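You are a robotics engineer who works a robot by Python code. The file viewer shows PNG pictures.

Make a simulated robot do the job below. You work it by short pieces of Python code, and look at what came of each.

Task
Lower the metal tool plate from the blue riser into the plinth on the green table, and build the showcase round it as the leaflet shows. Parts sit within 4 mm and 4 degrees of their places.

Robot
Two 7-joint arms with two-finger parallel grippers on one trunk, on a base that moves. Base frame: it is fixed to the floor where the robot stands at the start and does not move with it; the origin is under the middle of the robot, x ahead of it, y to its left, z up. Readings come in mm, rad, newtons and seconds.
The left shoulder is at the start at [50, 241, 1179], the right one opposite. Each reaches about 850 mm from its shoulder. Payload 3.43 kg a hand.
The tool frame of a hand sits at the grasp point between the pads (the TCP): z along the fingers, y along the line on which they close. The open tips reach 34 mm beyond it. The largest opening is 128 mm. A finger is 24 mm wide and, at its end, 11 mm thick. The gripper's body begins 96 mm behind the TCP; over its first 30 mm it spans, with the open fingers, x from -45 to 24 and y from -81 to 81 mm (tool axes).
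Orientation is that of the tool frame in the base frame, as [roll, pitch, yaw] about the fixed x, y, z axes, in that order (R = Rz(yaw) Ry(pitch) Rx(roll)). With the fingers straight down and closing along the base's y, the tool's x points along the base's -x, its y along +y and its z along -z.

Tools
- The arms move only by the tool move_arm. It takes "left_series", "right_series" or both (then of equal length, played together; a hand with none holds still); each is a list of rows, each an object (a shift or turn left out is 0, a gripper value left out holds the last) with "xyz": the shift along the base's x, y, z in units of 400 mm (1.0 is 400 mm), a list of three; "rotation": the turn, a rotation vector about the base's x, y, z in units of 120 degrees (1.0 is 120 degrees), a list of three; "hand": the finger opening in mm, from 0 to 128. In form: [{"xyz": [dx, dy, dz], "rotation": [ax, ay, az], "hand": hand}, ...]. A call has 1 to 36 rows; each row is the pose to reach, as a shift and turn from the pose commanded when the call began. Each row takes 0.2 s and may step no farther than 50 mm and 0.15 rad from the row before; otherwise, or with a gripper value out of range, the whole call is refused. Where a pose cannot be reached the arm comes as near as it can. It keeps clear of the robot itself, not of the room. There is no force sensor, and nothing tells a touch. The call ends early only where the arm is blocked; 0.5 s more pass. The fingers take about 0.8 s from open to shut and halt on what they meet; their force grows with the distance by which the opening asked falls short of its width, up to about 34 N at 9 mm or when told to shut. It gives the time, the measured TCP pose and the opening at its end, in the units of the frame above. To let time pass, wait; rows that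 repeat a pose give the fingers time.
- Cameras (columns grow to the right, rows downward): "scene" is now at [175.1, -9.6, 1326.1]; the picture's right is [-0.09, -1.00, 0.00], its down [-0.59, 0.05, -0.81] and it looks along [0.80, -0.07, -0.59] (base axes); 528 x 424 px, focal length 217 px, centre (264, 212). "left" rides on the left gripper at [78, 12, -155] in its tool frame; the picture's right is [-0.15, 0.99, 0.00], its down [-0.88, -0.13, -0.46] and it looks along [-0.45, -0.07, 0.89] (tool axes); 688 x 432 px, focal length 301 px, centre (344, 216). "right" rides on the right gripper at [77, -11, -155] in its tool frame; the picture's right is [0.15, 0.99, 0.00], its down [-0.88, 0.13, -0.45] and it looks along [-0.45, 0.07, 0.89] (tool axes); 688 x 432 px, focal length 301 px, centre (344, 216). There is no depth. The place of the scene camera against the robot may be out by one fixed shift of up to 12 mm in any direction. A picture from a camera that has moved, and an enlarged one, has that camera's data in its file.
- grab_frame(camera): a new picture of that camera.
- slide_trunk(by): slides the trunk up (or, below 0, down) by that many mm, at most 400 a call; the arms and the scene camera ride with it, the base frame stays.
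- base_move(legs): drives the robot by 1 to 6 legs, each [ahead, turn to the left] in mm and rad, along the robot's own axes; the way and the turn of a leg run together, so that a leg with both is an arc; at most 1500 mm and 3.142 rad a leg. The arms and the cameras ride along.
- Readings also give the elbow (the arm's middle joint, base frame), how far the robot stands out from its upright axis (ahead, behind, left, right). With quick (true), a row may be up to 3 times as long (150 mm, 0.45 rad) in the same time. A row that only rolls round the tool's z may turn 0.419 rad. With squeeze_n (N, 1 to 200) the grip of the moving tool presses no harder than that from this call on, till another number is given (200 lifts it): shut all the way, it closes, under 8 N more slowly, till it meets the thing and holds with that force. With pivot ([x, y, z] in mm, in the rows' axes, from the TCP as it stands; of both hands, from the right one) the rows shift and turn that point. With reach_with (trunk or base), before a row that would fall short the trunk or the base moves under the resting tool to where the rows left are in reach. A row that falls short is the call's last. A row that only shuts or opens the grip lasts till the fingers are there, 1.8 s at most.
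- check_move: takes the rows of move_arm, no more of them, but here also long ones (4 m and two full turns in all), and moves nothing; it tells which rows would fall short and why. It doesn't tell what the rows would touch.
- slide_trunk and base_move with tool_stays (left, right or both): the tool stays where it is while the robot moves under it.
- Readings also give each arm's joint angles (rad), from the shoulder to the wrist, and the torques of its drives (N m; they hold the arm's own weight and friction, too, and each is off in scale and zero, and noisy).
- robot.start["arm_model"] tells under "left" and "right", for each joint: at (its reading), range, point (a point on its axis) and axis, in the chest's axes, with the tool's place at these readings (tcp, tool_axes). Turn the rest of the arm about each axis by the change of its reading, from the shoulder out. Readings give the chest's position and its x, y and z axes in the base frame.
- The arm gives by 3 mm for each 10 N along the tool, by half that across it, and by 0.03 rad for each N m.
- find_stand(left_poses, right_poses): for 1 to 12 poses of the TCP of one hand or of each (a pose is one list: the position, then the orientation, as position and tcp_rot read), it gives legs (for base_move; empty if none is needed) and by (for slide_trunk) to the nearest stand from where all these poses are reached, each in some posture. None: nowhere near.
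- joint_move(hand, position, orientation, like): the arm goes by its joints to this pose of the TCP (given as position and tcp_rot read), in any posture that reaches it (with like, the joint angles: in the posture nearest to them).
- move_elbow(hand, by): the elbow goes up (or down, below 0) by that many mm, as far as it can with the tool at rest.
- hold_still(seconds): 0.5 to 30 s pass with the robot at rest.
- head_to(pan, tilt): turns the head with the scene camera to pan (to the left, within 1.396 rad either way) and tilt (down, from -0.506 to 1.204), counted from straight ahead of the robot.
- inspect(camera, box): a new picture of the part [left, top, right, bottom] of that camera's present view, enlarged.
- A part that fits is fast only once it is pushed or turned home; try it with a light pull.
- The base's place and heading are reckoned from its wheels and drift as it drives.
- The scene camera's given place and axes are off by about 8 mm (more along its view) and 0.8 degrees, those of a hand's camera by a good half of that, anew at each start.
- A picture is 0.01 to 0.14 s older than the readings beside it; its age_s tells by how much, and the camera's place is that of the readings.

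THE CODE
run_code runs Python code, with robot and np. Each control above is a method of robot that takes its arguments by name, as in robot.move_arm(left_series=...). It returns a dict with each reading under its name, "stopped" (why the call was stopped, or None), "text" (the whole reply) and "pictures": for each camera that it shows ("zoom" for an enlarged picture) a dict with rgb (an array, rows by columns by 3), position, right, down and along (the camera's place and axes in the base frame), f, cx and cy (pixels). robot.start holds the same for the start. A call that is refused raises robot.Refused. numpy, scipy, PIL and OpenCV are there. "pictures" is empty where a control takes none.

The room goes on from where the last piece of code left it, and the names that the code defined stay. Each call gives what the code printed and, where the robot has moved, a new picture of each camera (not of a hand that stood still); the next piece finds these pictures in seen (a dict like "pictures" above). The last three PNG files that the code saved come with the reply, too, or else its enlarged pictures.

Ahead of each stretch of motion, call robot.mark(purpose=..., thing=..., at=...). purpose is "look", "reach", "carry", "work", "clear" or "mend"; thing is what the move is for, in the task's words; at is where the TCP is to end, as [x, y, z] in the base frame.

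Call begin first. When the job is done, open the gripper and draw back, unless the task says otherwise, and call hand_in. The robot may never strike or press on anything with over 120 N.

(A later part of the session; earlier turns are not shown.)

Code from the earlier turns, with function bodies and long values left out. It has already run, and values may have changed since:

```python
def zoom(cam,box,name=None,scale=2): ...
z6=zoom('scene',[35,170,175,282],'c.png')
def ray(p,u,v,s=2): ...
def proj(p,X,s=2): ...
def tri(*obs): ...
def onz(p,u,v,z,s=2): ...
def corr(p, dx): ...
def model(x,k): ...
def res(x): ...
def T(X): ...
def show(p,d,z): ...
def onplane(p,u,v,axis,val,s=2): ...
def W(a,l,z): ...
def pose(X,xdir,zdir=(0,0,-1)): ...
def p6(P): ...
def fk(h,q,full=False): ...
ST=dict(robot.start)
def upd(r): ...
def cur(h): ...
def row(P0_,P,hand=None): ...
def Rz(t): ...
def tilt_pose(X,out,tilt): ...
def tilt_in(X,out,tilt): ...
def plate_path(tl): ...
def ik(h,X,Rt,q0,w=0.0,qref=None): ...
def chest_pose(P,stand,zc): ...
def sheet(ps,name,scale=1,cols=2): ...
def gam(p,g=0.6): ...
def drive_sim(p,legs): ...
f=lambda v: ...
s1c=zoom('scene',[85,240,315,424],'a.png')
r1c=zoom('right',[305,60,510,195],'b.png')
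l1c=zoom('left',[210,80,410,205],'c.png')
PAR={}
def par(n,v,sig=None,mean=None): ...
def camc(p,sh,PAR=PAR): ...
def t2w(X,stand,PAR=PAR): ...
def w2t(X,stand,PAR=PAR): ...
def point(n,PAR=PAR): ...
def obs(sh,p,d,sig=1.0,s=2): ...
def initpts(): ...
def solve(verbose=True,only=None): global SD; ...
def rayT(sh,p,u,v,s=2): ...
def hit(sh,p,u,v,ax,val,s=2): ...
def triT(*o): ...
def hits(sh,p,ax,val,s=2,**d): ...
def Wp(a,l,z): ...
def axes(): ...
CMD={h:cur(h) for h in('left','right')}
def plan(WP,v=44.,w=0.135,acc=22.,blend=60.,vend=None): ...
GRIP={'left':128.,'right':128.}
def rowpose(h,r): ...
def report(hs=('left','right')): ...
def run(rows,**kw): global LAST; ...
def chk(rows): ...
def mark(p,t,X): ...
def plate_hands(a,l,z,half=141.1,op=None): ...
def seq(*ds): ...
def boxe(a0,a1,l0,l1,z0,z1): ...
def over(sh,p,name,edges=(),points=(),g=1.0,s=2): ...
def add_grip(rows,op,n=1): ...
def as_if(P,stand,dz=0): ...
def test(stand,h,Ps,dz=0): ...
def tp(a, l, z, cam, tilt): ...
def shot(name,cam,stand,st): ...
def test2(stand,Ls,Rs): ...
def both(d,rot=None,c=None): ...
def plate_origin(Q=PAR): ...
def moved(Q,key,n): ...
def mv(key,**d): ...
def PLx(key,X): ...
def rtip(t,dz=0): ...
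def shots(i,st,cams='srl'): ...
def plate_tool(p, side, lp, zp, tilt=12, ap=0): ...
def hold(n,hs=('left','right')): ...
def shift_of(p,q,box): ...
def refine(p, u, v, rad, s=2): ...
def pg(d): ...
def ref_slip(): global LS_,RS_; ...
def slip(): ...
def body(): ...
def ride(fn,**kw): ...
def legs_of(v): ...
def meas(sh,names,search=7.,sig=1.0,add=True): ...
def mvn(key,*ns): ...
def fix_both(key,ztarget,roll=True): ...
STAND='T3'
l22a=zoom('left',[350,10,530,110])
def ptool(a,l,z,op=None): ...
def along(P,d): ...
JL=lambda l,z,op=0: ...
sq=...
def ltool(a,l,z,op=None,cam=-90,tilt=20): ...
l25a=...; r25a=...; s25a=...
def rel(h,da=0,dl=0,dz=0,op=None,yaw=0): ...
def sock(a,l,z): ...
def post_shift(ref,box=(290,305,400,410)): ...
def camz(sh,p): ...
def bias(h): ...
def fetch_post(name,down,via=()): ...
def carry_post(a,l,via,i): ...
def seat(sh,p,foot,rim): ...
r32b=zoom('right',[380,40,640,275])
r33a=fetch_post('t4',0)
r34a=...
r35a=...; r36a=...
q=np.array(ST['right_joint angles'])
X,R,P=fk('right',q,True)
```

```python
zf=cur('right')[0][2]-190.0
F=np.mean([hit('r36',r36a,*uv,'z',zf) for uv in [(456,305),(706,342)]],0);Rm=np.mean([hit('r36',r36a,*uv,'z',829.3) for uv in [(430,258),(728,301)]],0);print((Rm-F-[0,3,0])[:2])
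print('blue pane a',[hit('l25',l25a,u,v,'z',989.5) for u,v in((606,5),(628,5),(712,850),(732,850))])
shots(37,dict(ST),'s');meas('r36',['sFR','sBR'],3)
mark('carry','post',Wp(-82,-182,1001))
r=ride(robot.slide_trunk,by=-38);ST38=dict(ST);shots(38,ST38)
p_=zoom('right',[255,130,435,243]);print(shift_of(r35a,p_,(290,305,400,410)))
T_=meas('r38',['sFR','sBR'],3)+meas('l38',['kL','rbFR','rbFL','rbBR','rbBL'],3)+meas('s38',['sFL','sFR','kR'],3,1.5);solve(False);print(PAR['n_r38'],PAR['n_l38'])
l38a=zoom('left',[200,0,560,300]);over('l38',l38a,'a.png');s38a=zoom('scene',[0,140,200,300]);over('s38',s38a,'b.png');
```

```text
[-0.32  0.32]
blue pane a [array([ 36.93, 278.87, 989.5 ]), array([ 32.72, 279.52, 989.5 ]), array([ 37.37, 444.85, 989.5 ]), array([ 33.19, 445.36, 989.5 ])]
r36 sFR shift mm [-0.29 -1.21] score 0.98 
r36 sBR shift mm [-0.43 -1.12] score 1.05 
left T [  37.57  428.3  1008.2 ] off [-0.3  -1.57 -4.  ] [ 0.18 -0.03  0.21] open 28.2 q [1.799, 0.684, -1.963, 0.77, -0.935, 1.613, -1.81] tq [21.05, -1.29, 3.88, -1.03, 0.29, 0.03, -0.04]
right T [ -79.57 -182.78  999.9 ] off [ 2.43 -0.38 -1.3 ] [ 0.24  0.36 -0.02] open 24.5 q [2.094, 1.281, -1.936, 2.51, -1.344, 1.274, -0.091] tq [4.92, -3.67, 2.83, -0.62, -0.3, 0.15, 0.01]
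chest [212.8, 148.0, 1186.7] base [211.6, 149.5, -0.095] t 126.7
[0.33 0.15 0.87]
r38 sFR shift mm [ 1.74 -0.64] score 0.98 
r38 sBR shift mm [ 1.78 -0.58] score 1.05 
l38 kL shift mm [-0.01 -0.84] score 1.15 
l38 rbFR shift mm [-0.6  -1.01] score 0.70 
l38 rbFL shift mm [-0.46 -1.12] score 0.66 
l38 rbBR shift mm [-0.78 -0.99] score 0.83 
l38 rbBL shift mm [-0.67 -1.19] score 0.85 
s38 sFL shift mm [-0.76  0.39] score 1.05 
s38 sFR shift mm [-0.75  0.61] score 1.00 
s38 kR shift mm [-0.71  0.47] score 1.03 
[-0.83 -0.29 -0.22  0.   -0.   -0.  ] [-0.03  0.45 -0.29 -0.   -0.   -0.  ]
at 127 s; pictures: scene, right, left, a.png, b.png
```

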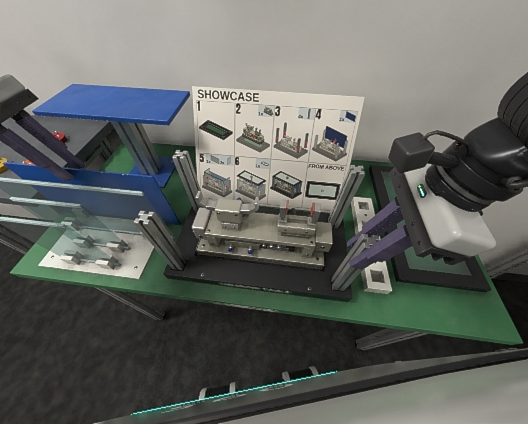

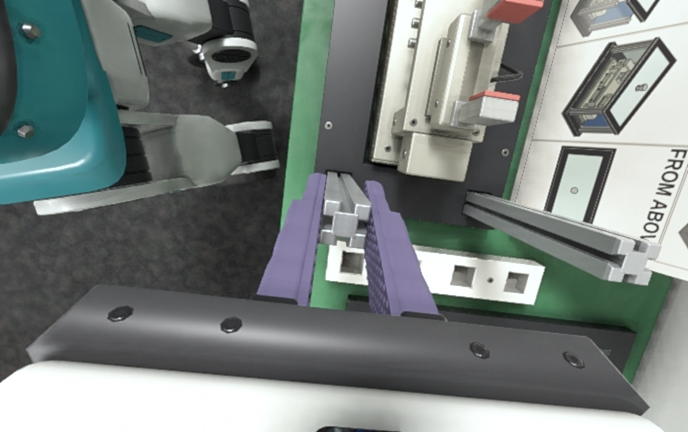

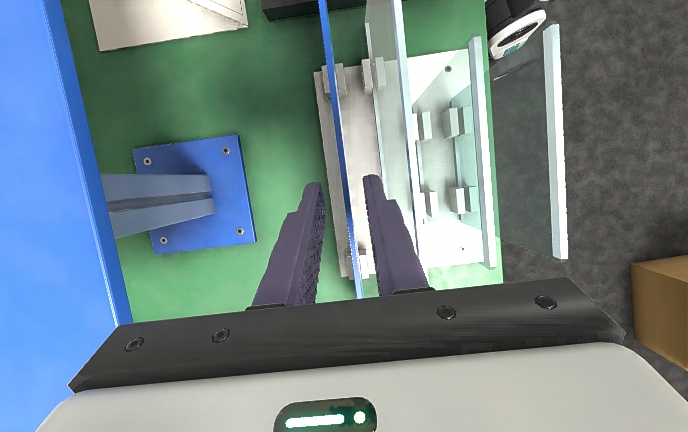

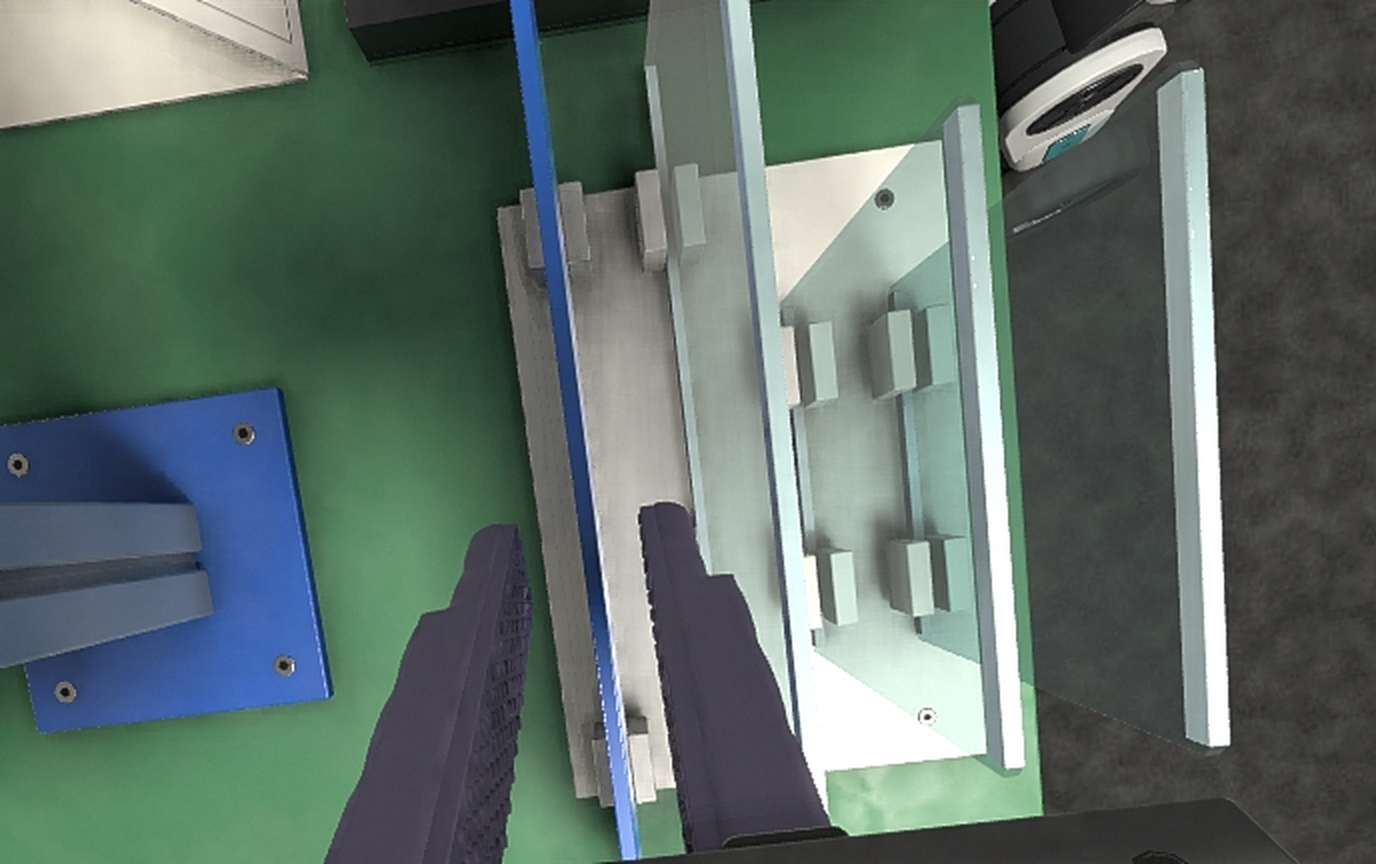

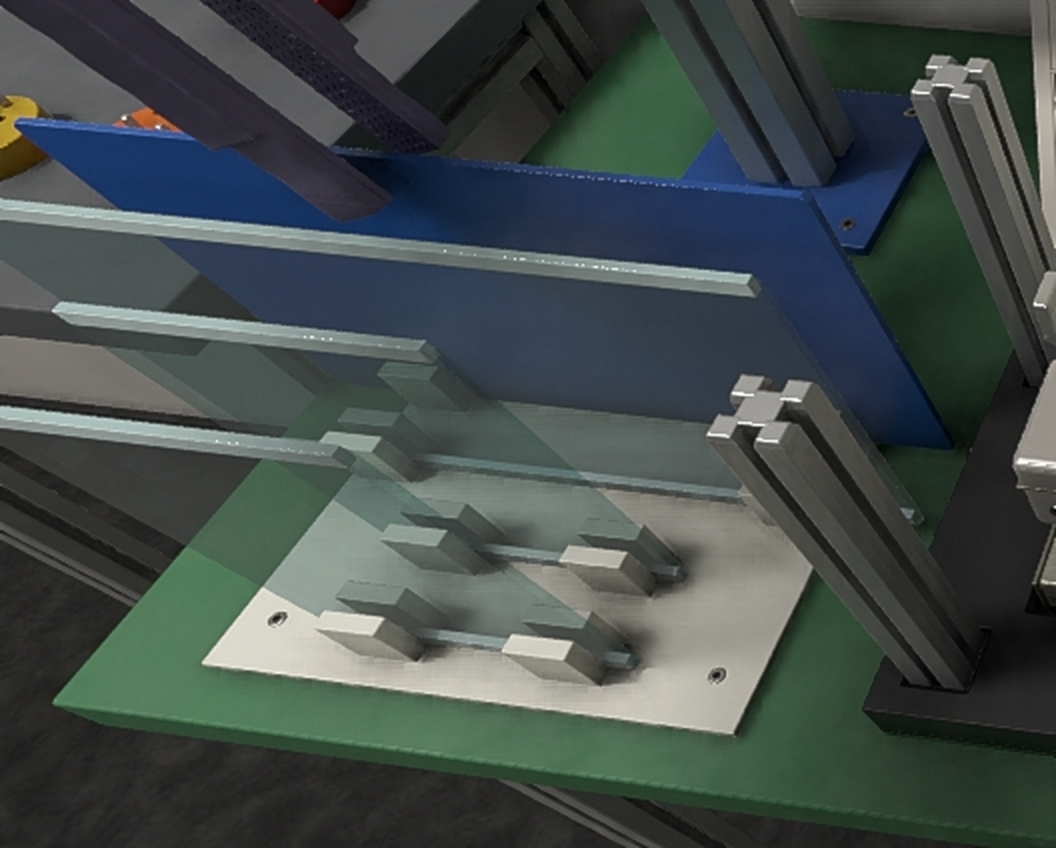

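```python
print('blue TR',triT(('r32',r32b,735,417),('s38',s38a,806,192),('l22',l22a,650,416)),'TL',triT(('s38',s38a,17,124),('s1',s1c,89,379),('r1',r1c,1247,803)))
print('blue BR',triT(('r32',r32b,443,413),('s38',s38a,951,444),('s0',z6,1012,518),('s25',s25a,240,765)))
print('clear bottom strip R',triT(('r32',r32b,327,398),('l38',l38a,650,66),('l25',l25a,772,141),('l22',l22a,600,684),('r1',r1c,141,406),('l1',l1c,264,533)))
print('clear bottom strip L',triT(('r1',r1c,1067,530),('l1',l1c,1188,387),('s1',s1c,222,659)))
print('clear top strip R',triT(('r32',r32b,520,386),('l22',l22a,998,493),('r1',r1c,103,509),('l1',l1c,86,689)),'L',triT(('r1',r1c,1302,665),('l1',l1c,1259,510),('s1',s1c,33,503)))
print('mid top R',triT(('l38',l38a,969,105),('r1',r1c,492,390),('l1',l1c,373,486),('s1',s1c,743,555)),'L',triT(('l38',l38a,1014,767),('r1',r1c,1010,460),('l1',l1c,882,407),('s1',s1c,295,615)))
print('front top R',triT(('l38',l38a,1191,71),('r1',r1c,523,209),('l1',l1c,329,322),('s1',s1c,750,724)),'L',triT(('l38',l38a,1219,745),('r1',r1c,1064,286),('l1',l1c,853,235),('s1',s1c,246,801)))
print('mid bot R',triT(('l38',l38a,788,307),('r1',r1c,438,315),('l25',l25a,935,426)),'front bot R',triT(('l38',l38a,894,292),('r1',r1c,459,176),('l25',l25a,1062,408)))
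print('lug',triT(('l25',l25a,691,279),('l38',l38a,582,181),('r32',r32b,493,163)))
hits('l25',l25a,'z',833,back1=(619,289),back2=(641,286),front1=(669,281),front2=(691,279),b1=(755,268),b2=(778,265),f1=(802,261),f2=(826,258))
hits('l38',l38a,'z',989.5,a=(511,5),b=(531,5),c=(618,850),d=(637,850))
for z in(805,808):hits('r32',r32b,'z',z,bf=(443,415),cf=(318,400),cb=(336,402))
```

```text
blue TR (array([ 34.1 , 233.18, 991.24]), array([0.99, 1.97, 1.02])) TL (array([ 33.61, 577.68, 989.18]), array([0.47, 0.61, 0.66]))
blue BR (array([ 40.01, 232.41, 806.22]), array([1.21, 1.24, 0.11, 1.19]))
clear bottom strip R (array([ -4.88, 233.19, 811.39]), array([1.2 , 0.14, 0.21, 0.41, 0.55, 0.39]))
clear bottom strip L (array([ -5.24, 576.52, 812.99]), array([0.13, 0.33, 0.27]))
clear top strip R (array([ -9.7 , 233.67, 990.52]), array([0.39, 0.2 , 0.14, 0.2 ])) L (array([-10.06, 576.59, 990.75]), array([0.2 , 0.09, 0.18]))
mid top R (array([-54.94, 333.61, 991.24]), array([0.31, 0.01, 0.46, 0.2 ])) L (array([-54.73, 476.65, 990.52]), array([0.18, 0.27, 0.23, 0.2 ]))
front top R (array([-99.64, 333.74, 990.77]), array([0.22, 0.53, 0.49, 0.88])) L (array([-99.84, 476.68, 990.85]), array([0.33, 0.4 , 0.51, 0.7 ]))
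mid bot R (array([-49.68, 334.13, 813.19]), array([0.13, 0.45, 0.34])) front bot R (array([-94.32, 333.68, 809.3 ]), array([0.37, 0.04, 0.34]))
lug (array([ 23.89, 296.47, 873.61]), array([4.76, 3.75, 8.47]))
   back1 [ 51.93 280.08 833.  ]
   back2 [ 44.58 280.2  833.  ]
   front1 [ 35.21 279.97 833.  ]
   front2 [ 27.95 280.4  833.  ]
   b1 [  6.71 280.03 833.  ]
   b2 [ -0.84 280.19 833.  ]
   f1 [ -8.74 280.09 833.  ]
   f2 [-16.58 280.29 833.  ]
   a [ 36.85 299.25 989.5 ]
   b [ 32.65 299.91 989.5 ]
   c [ 37.51 486.69 989.5 ]
   d [ 33.03 487.18 989.5 ]
   bf [ 39.44 232.35 805.  ]
   cf [ -6.   231.15 805.  ]
   cb [  0.49 231.38 805.  ]
   bf [ 38.44 232.25 808.  ]
   cf [ -6.66 231.06 808.  ]
   cb [ -0.22 231.29 808.  ]
at 127 s; pictures: none, as the robot has not moved
```

```python
A_,L_=axes()
for h in CMD: CMD[h]=cur(h)
GL=ltool(40.3,407,975.5,24)
P0R=CMD['right']
def cat(*rs):
    return {k:sum([r[k] for r in rs],[]) for k in rs[0]}
open_=dict(left_series=[{'xyz':[0,0,0],'rotation':[0,0,0],'hand':28.}],right_series=[{'xyz':[0,0,0],'rotation':[0,0,0],'hand':48.}])
GRIP['right']=48.
XL=CMD['left'][0]
rows=plan({'left':[((XL+GL[0])/2,GL[1],26),GL],'right':[along(P0R,90)+(48,),ptool(5,-305,1125,48)]},v=[26,36],acc=14,blend=[25])
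rows=cat(open_,rows)
rows['left_series']+=[dict(rows['left_series'][-1],hand=0.)]*2;rows['right_series']+=[dict(rows['right_series'][-1])]*2
if chk(rows):
    mark('reach','blue back pane',GL[0]);run(rows)
    ST39=dict(ST);shots(39,ST39)
    l39a=zoom('left',[200,0,560,300]);r39a=zoom('right',[215,20,475,184]);over('l39',l39a,'a.png');over('r39',r39a,'b.png',sq(82,-182,1018)+sq(-82,-182,1018))
    print(chk(plan({'left':[ltool(40.3,407,1030),ltool(40.3,345,1200),ltool(82,2,1200),ltool(82,2,1000)]},v=44)))
    for a0,l1,a1,cam in((-5,2,-82,-90),(-50,182,0,0)):
        print(robot.check_move(left_series=[row(CMD['left'],P) for P in [ltool(a0,407,975),ltool(a0,407,1030),ltool(a0,360,1200),ltool(a1,l1,1200,cam=cam),ltool(a1,l1,1100,cam=cam),ltool(a1,l1,1000,cam=cam)]])['text'])
```

```text
12 rows: every row is in reach
left T [ 40.05 407.76 975.2 ] off [-0.25  0.76 -0.3 ] [-0.23  0.03 -0.3 ] open 4.0 q [1.752, 0.7, -1.957, 0.864, -0.941, 1.525, -1.766] tq [21.45, -1.64, 3.95, -1.0, 0.26, 0.05, -0.1]
right T [   4.23 -305.8  1120.8 ] off [-0.77 -0.8  -4.2 ] [-0.16  0.2   0.14] open 47.7 q [2.222, 1.468, -1.686, 2.04, -1.089, 1.798, -0.59] tq [6.26, -5.69, 5.4, -1.3, 0.1, -0.3, 0.0]
chest [213.0, 147.7, 1186.5] base [211.6, 149.5, -0.095] t 130.5
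19 rows: every row is in reach
True
every row is in reach
every row is in reach
at 131 s; pictures: scene, right, left, a.png, b.png
```

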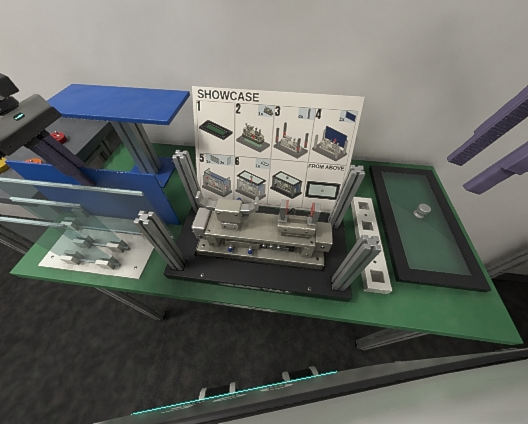

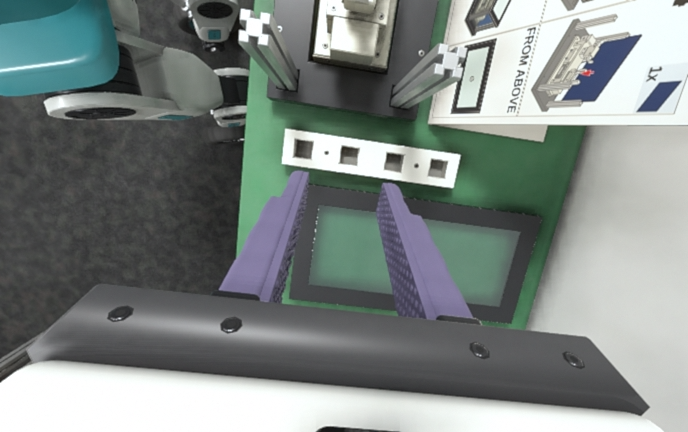

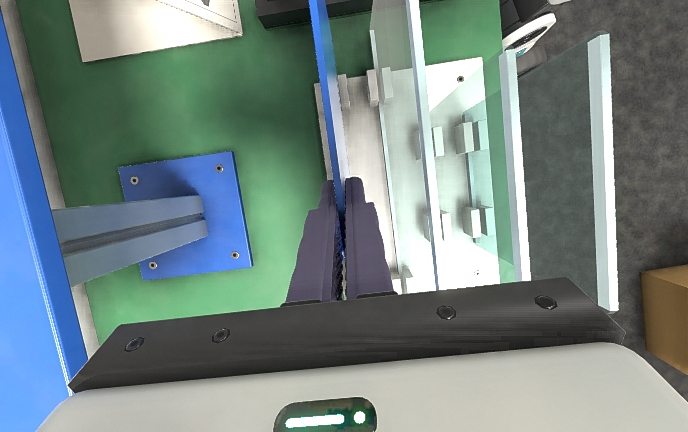

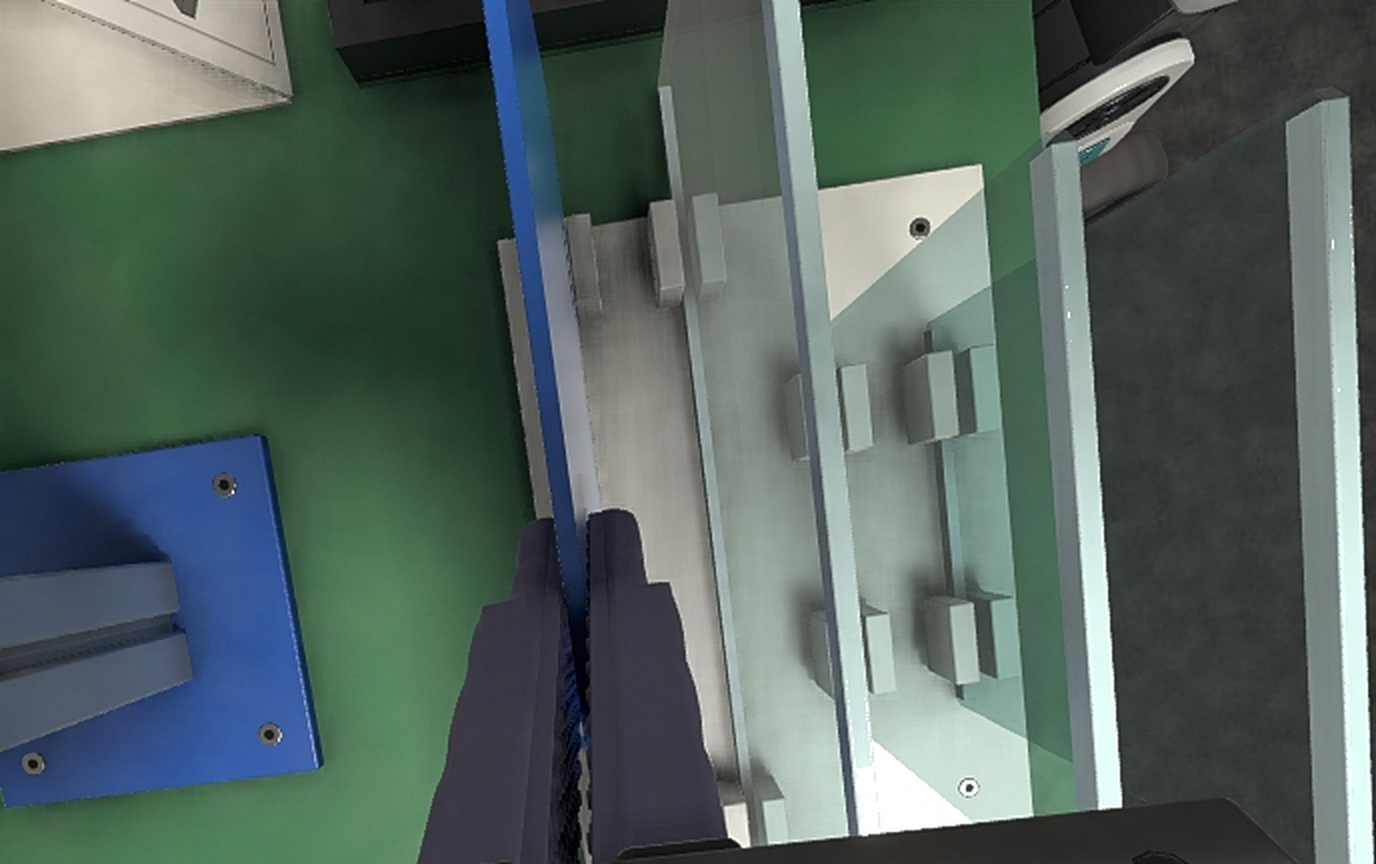

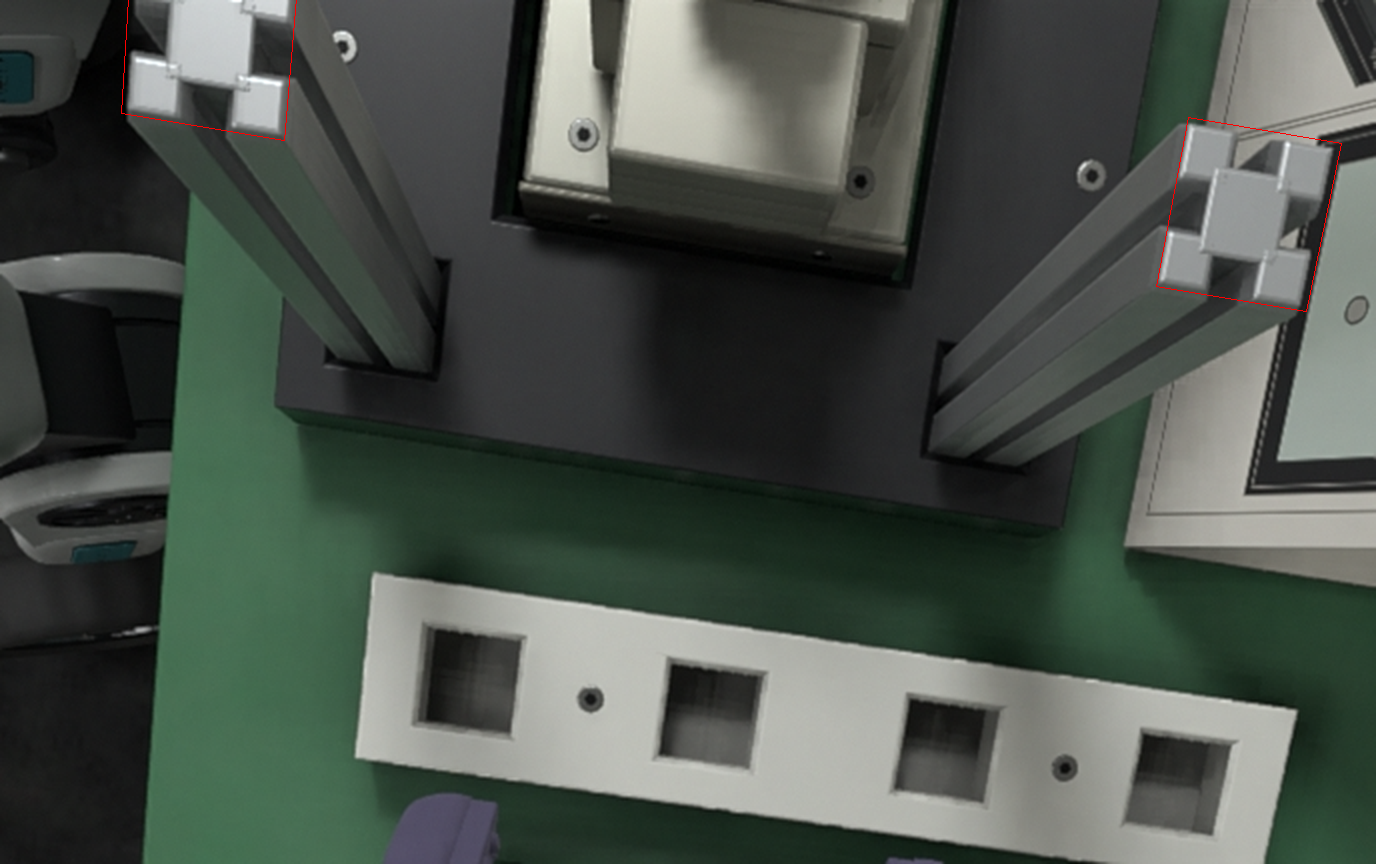

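```python
report()
print(STAND, PAR[STAND])
print(ST.keys())
```

```text
left T [ 40.05 407.76 975.2 ] off [-0.25  0.76 -0.3 ] [-0.23  0.03 -0.3 ] open 4.0 q [1.752, 0.7, -1.957, 0.864, -0.941, 1.525, -1.766] tq [21.45, -1.64, 3.95, -1.0, 0.26, 0.05, -0.1]
right T [   4.23 -305.8  1120.8 ] off [-0.77 -0.8  -4.2 ] [-0.16  0.2   0.14] open 47.7 q [2.222, 1.468, -1.686, 2.04, -1.089, 1.798, -0.59] tq [6.26, -5.69, 5.4, -1.3, 0.1, -0.3, 0.0]
chest [213.0, 147.7, 1186.5] base [211.6, 149.5, -0.095] t 130.5
T3 [624.94  59.2   -0.38]
dict_keys(['stopped', 'text', 'clock', 'left_position', 'left_tcp_rot', 'left_gripper_width', 'left_joint angles', 'left_joint torques', 'left_elbow', 'right_position', 'right_tcp_rot', 'right_gripper_width', 'right_joint angles', 'right_joint torques', 'right_elbow', 'trunk travel left (down, up)', 'robot x, y, heading', 'stands out', 'chest position', 'chest axes', 'head pan, tilt', 'pictures', 'arm_model', "left joints allow a turn about the tool's z of", "right joints allow a turn about the tool's z of"])
at 131 s; pictures: none, as the robot has not moved
```

```python
p=zoom('left',[0,0,688,432],'l40.png')
p=zoom('scene',[0,0,528,424],'s40.png')
p=zoom('right',[0,0,688,432],'r40.png')
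```

```text
at 131 s; pictures: l40.png, s40.png, r40.png
```

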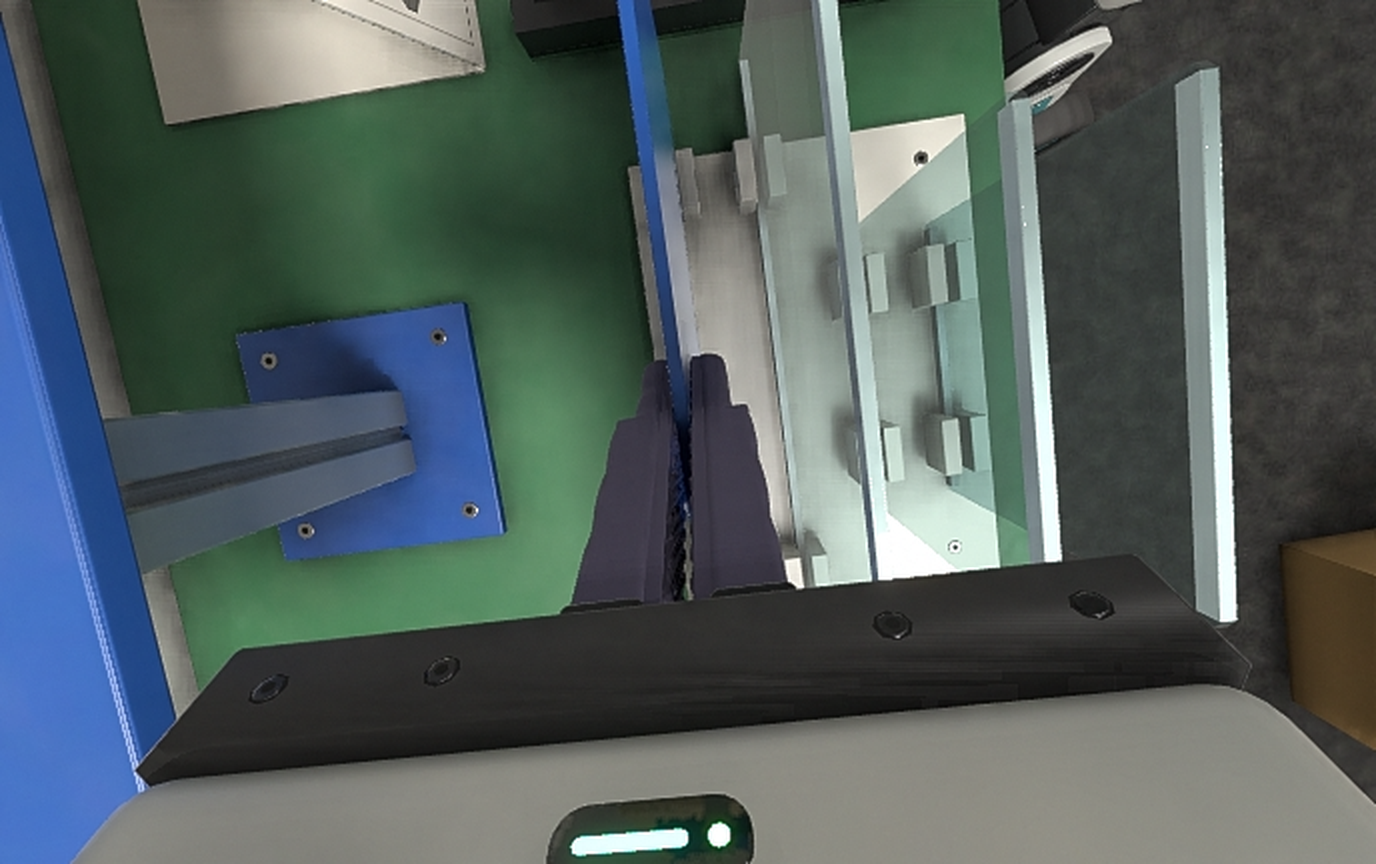

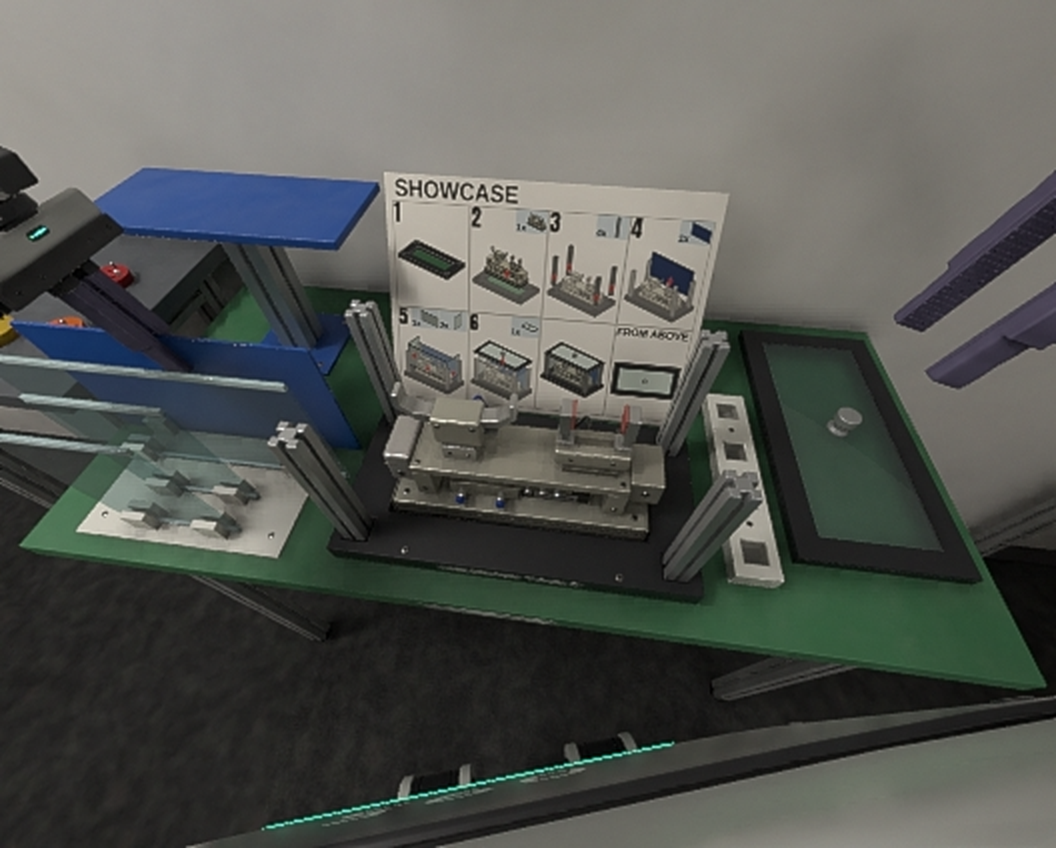

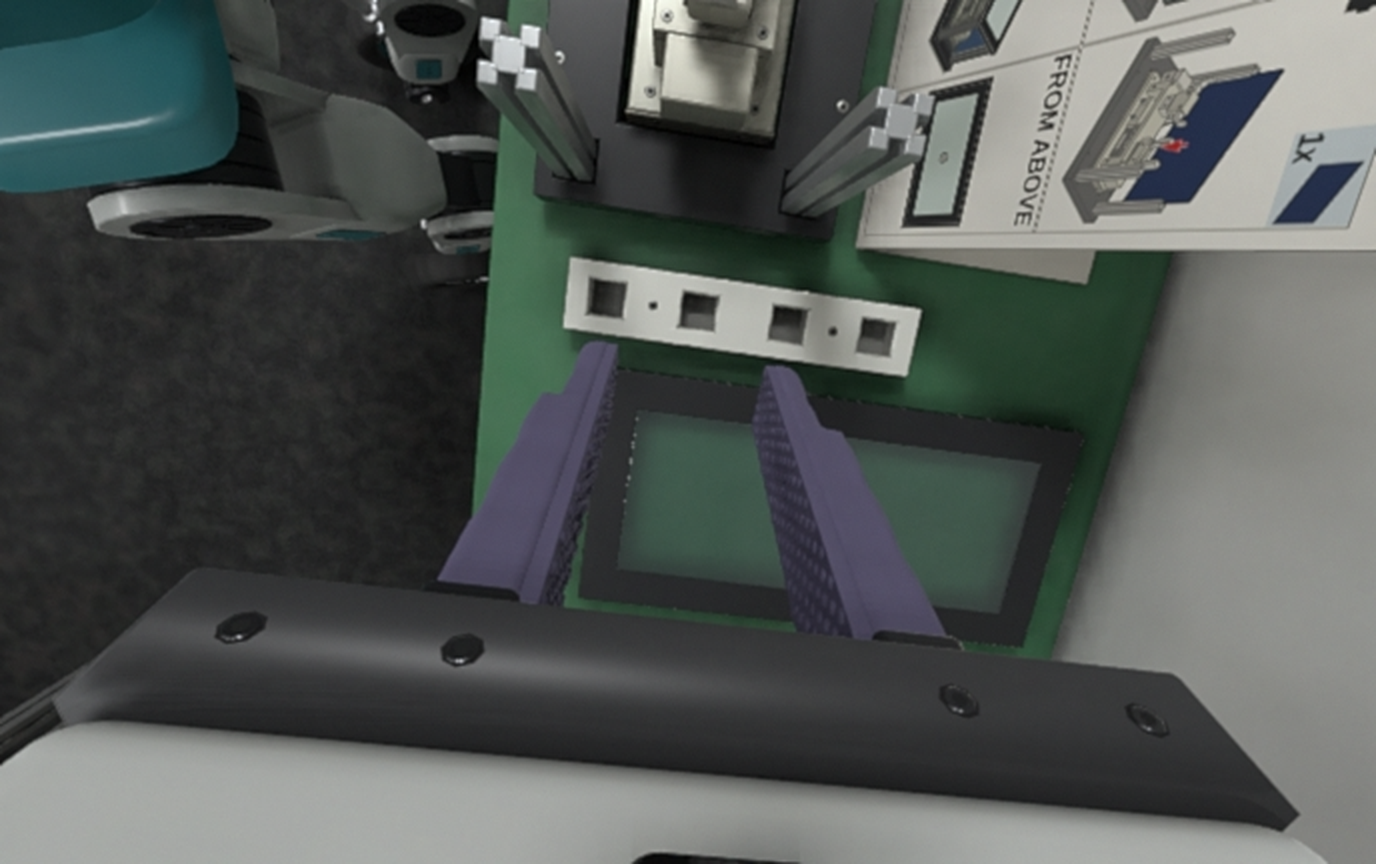

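```python
P3=ltool(82,2,1198)
mark('carry','blue back pane',Wp(82,2,999))
rows=plan({'left':[ltool(40.3,407,1035),ltool(40.3,350,1204),ltool(60,120,1206),P3]},v=[22,36,40,26],acc=14,blend=[25,50,60])
print(len(rows['left_series']));chk(rows)
r=run(rows)
shots(40,dict(ST),'srl')
p_l=zoom('left',[0,0,688,432],'l40.png')
p_s=zoom('scene',[0,0,528,424],'s40.png')
p_r=zoom('right',[0,0,688,432],'r40.png')
```

```text
19
19 rows: every row is in reach
left T [  82.52    3.75 1198.4 ] off [0.52 1.75 0.4 ] [-0.34  0.03 -0.41] open 4.0 q [2.117, -0.024, -1.768, 0.808, -0.73, 1.609, -0.983] tq [21.64, 4.38, 4.54, -2.21, 0.49, -0.29, -0.04]
chest [212.9, 146.5, 1182.2] base [211.6, 149.5, -0.095] t 134.7
at 135 s; pictures: scene, left, l40.png, s40.png, r40.png
```

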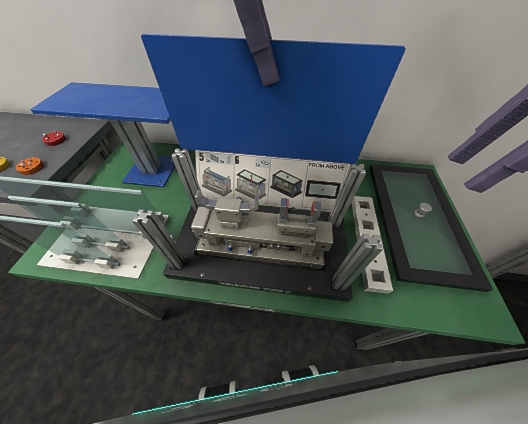

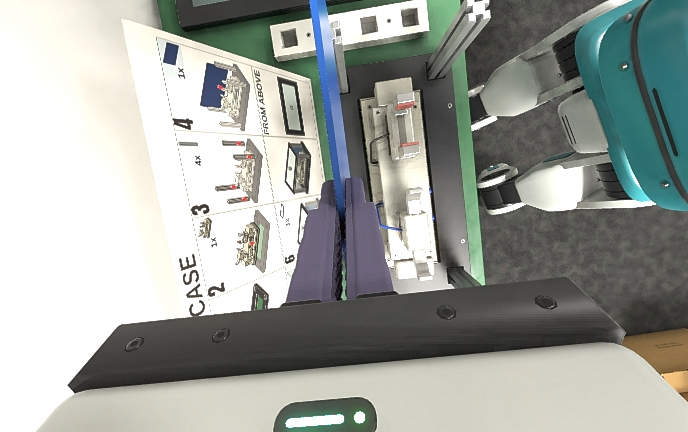

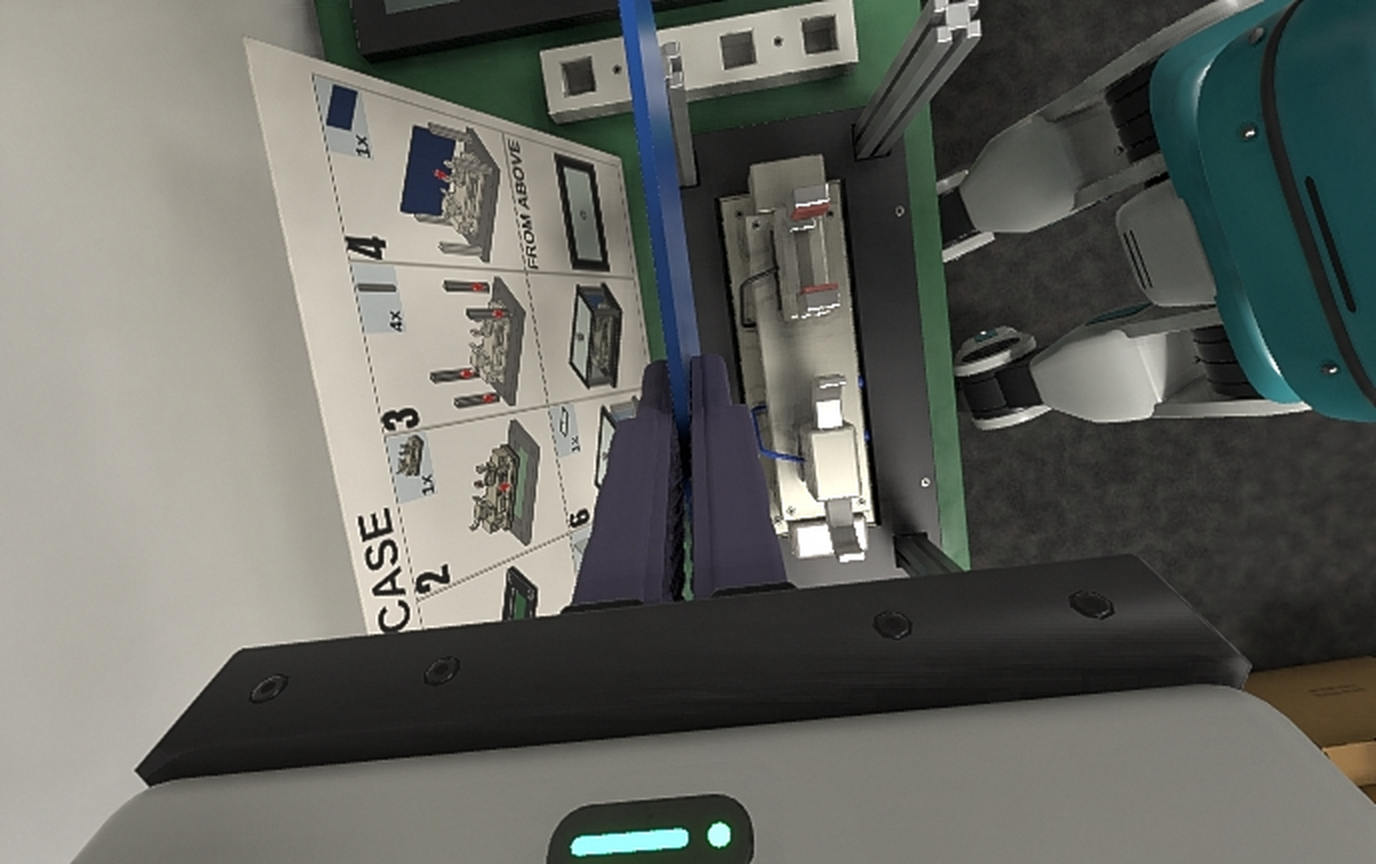

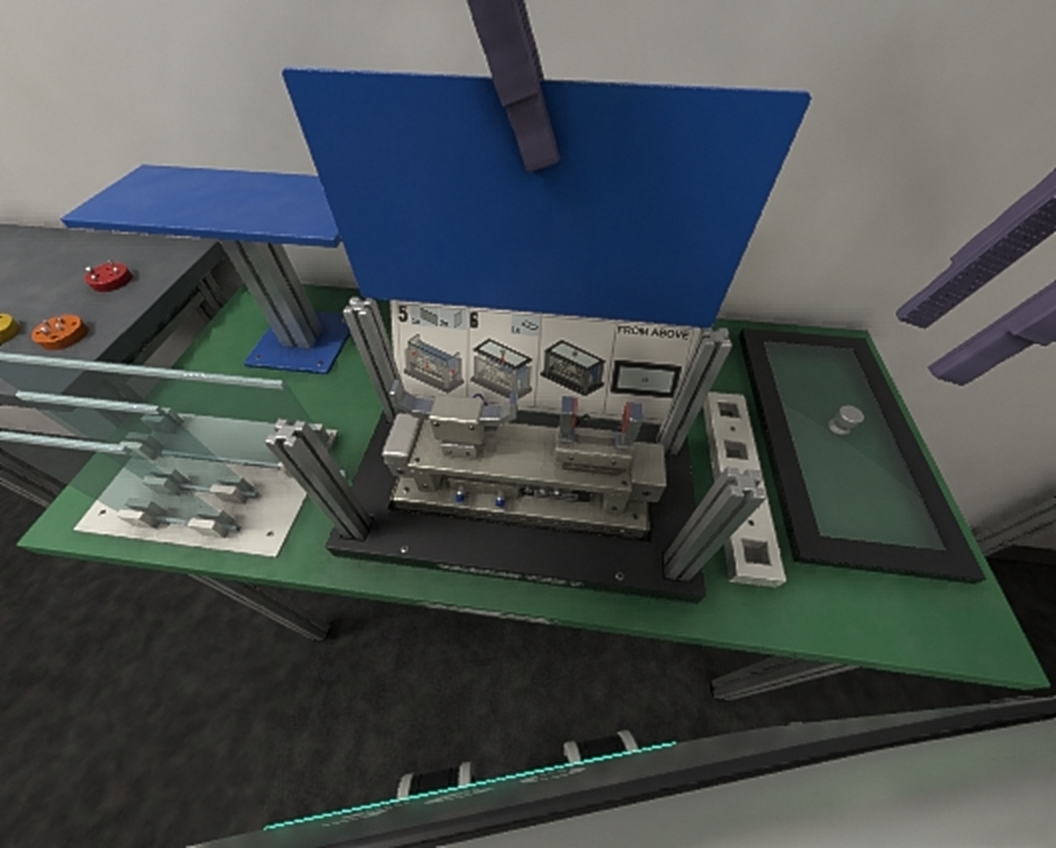

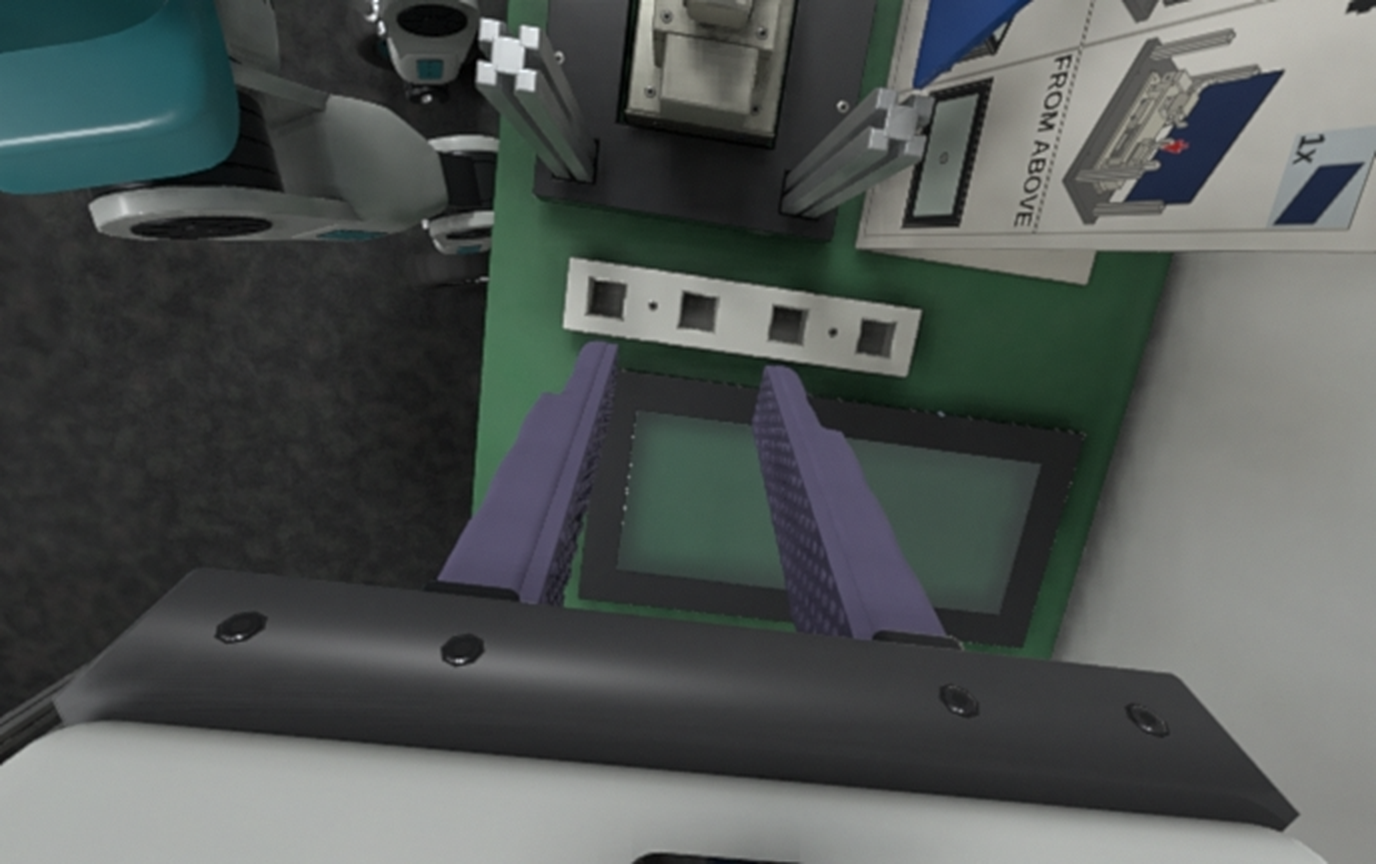

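```python
t=meas('s40',['sFL','sFR'])+meas('l40',['sFL','sFR','hF','hB'])+meas('r40',['sFR','sBR','hF','hB'])
solve(False)
sL=zoom('scene',[140,115,228,186],'a.png')
sR=zoom('scene',[310,130,398,201],'b.png')
rR=zoom('right',[395,15,510,87],'c.png')
print(sL['rgb'].shape,rR['rgb'].shape)
```

```text
s40 sFL shift mm [-0.67  0.49] score 1.01 
s40 sFR shift mm [-0.69  0.67] score 1.05 
l40 sFL shift mm [0.44 1.32] score 1.27 
l40 sFR shift mm [0.39 1.19] score 1.12 
l40 hF shift mm [0.25 0.95] score 1.01 
l40 hB shift mm [0.82 0.67] score 1.10 
r40 sFR shift mm [-0.27  0.7 ] score 0.92 
r40 sBR shift mm [-0.57  0.65] score 1.03 
r40 hF shift mm [-0.48  0.83] score 0.92 
r40 hB shift mm [-0.28  0.3 ] score 1.09 
(424, 528, 3) (432, 688, 3)
at 135 s; pictures: a.png, b.png, c.png
```

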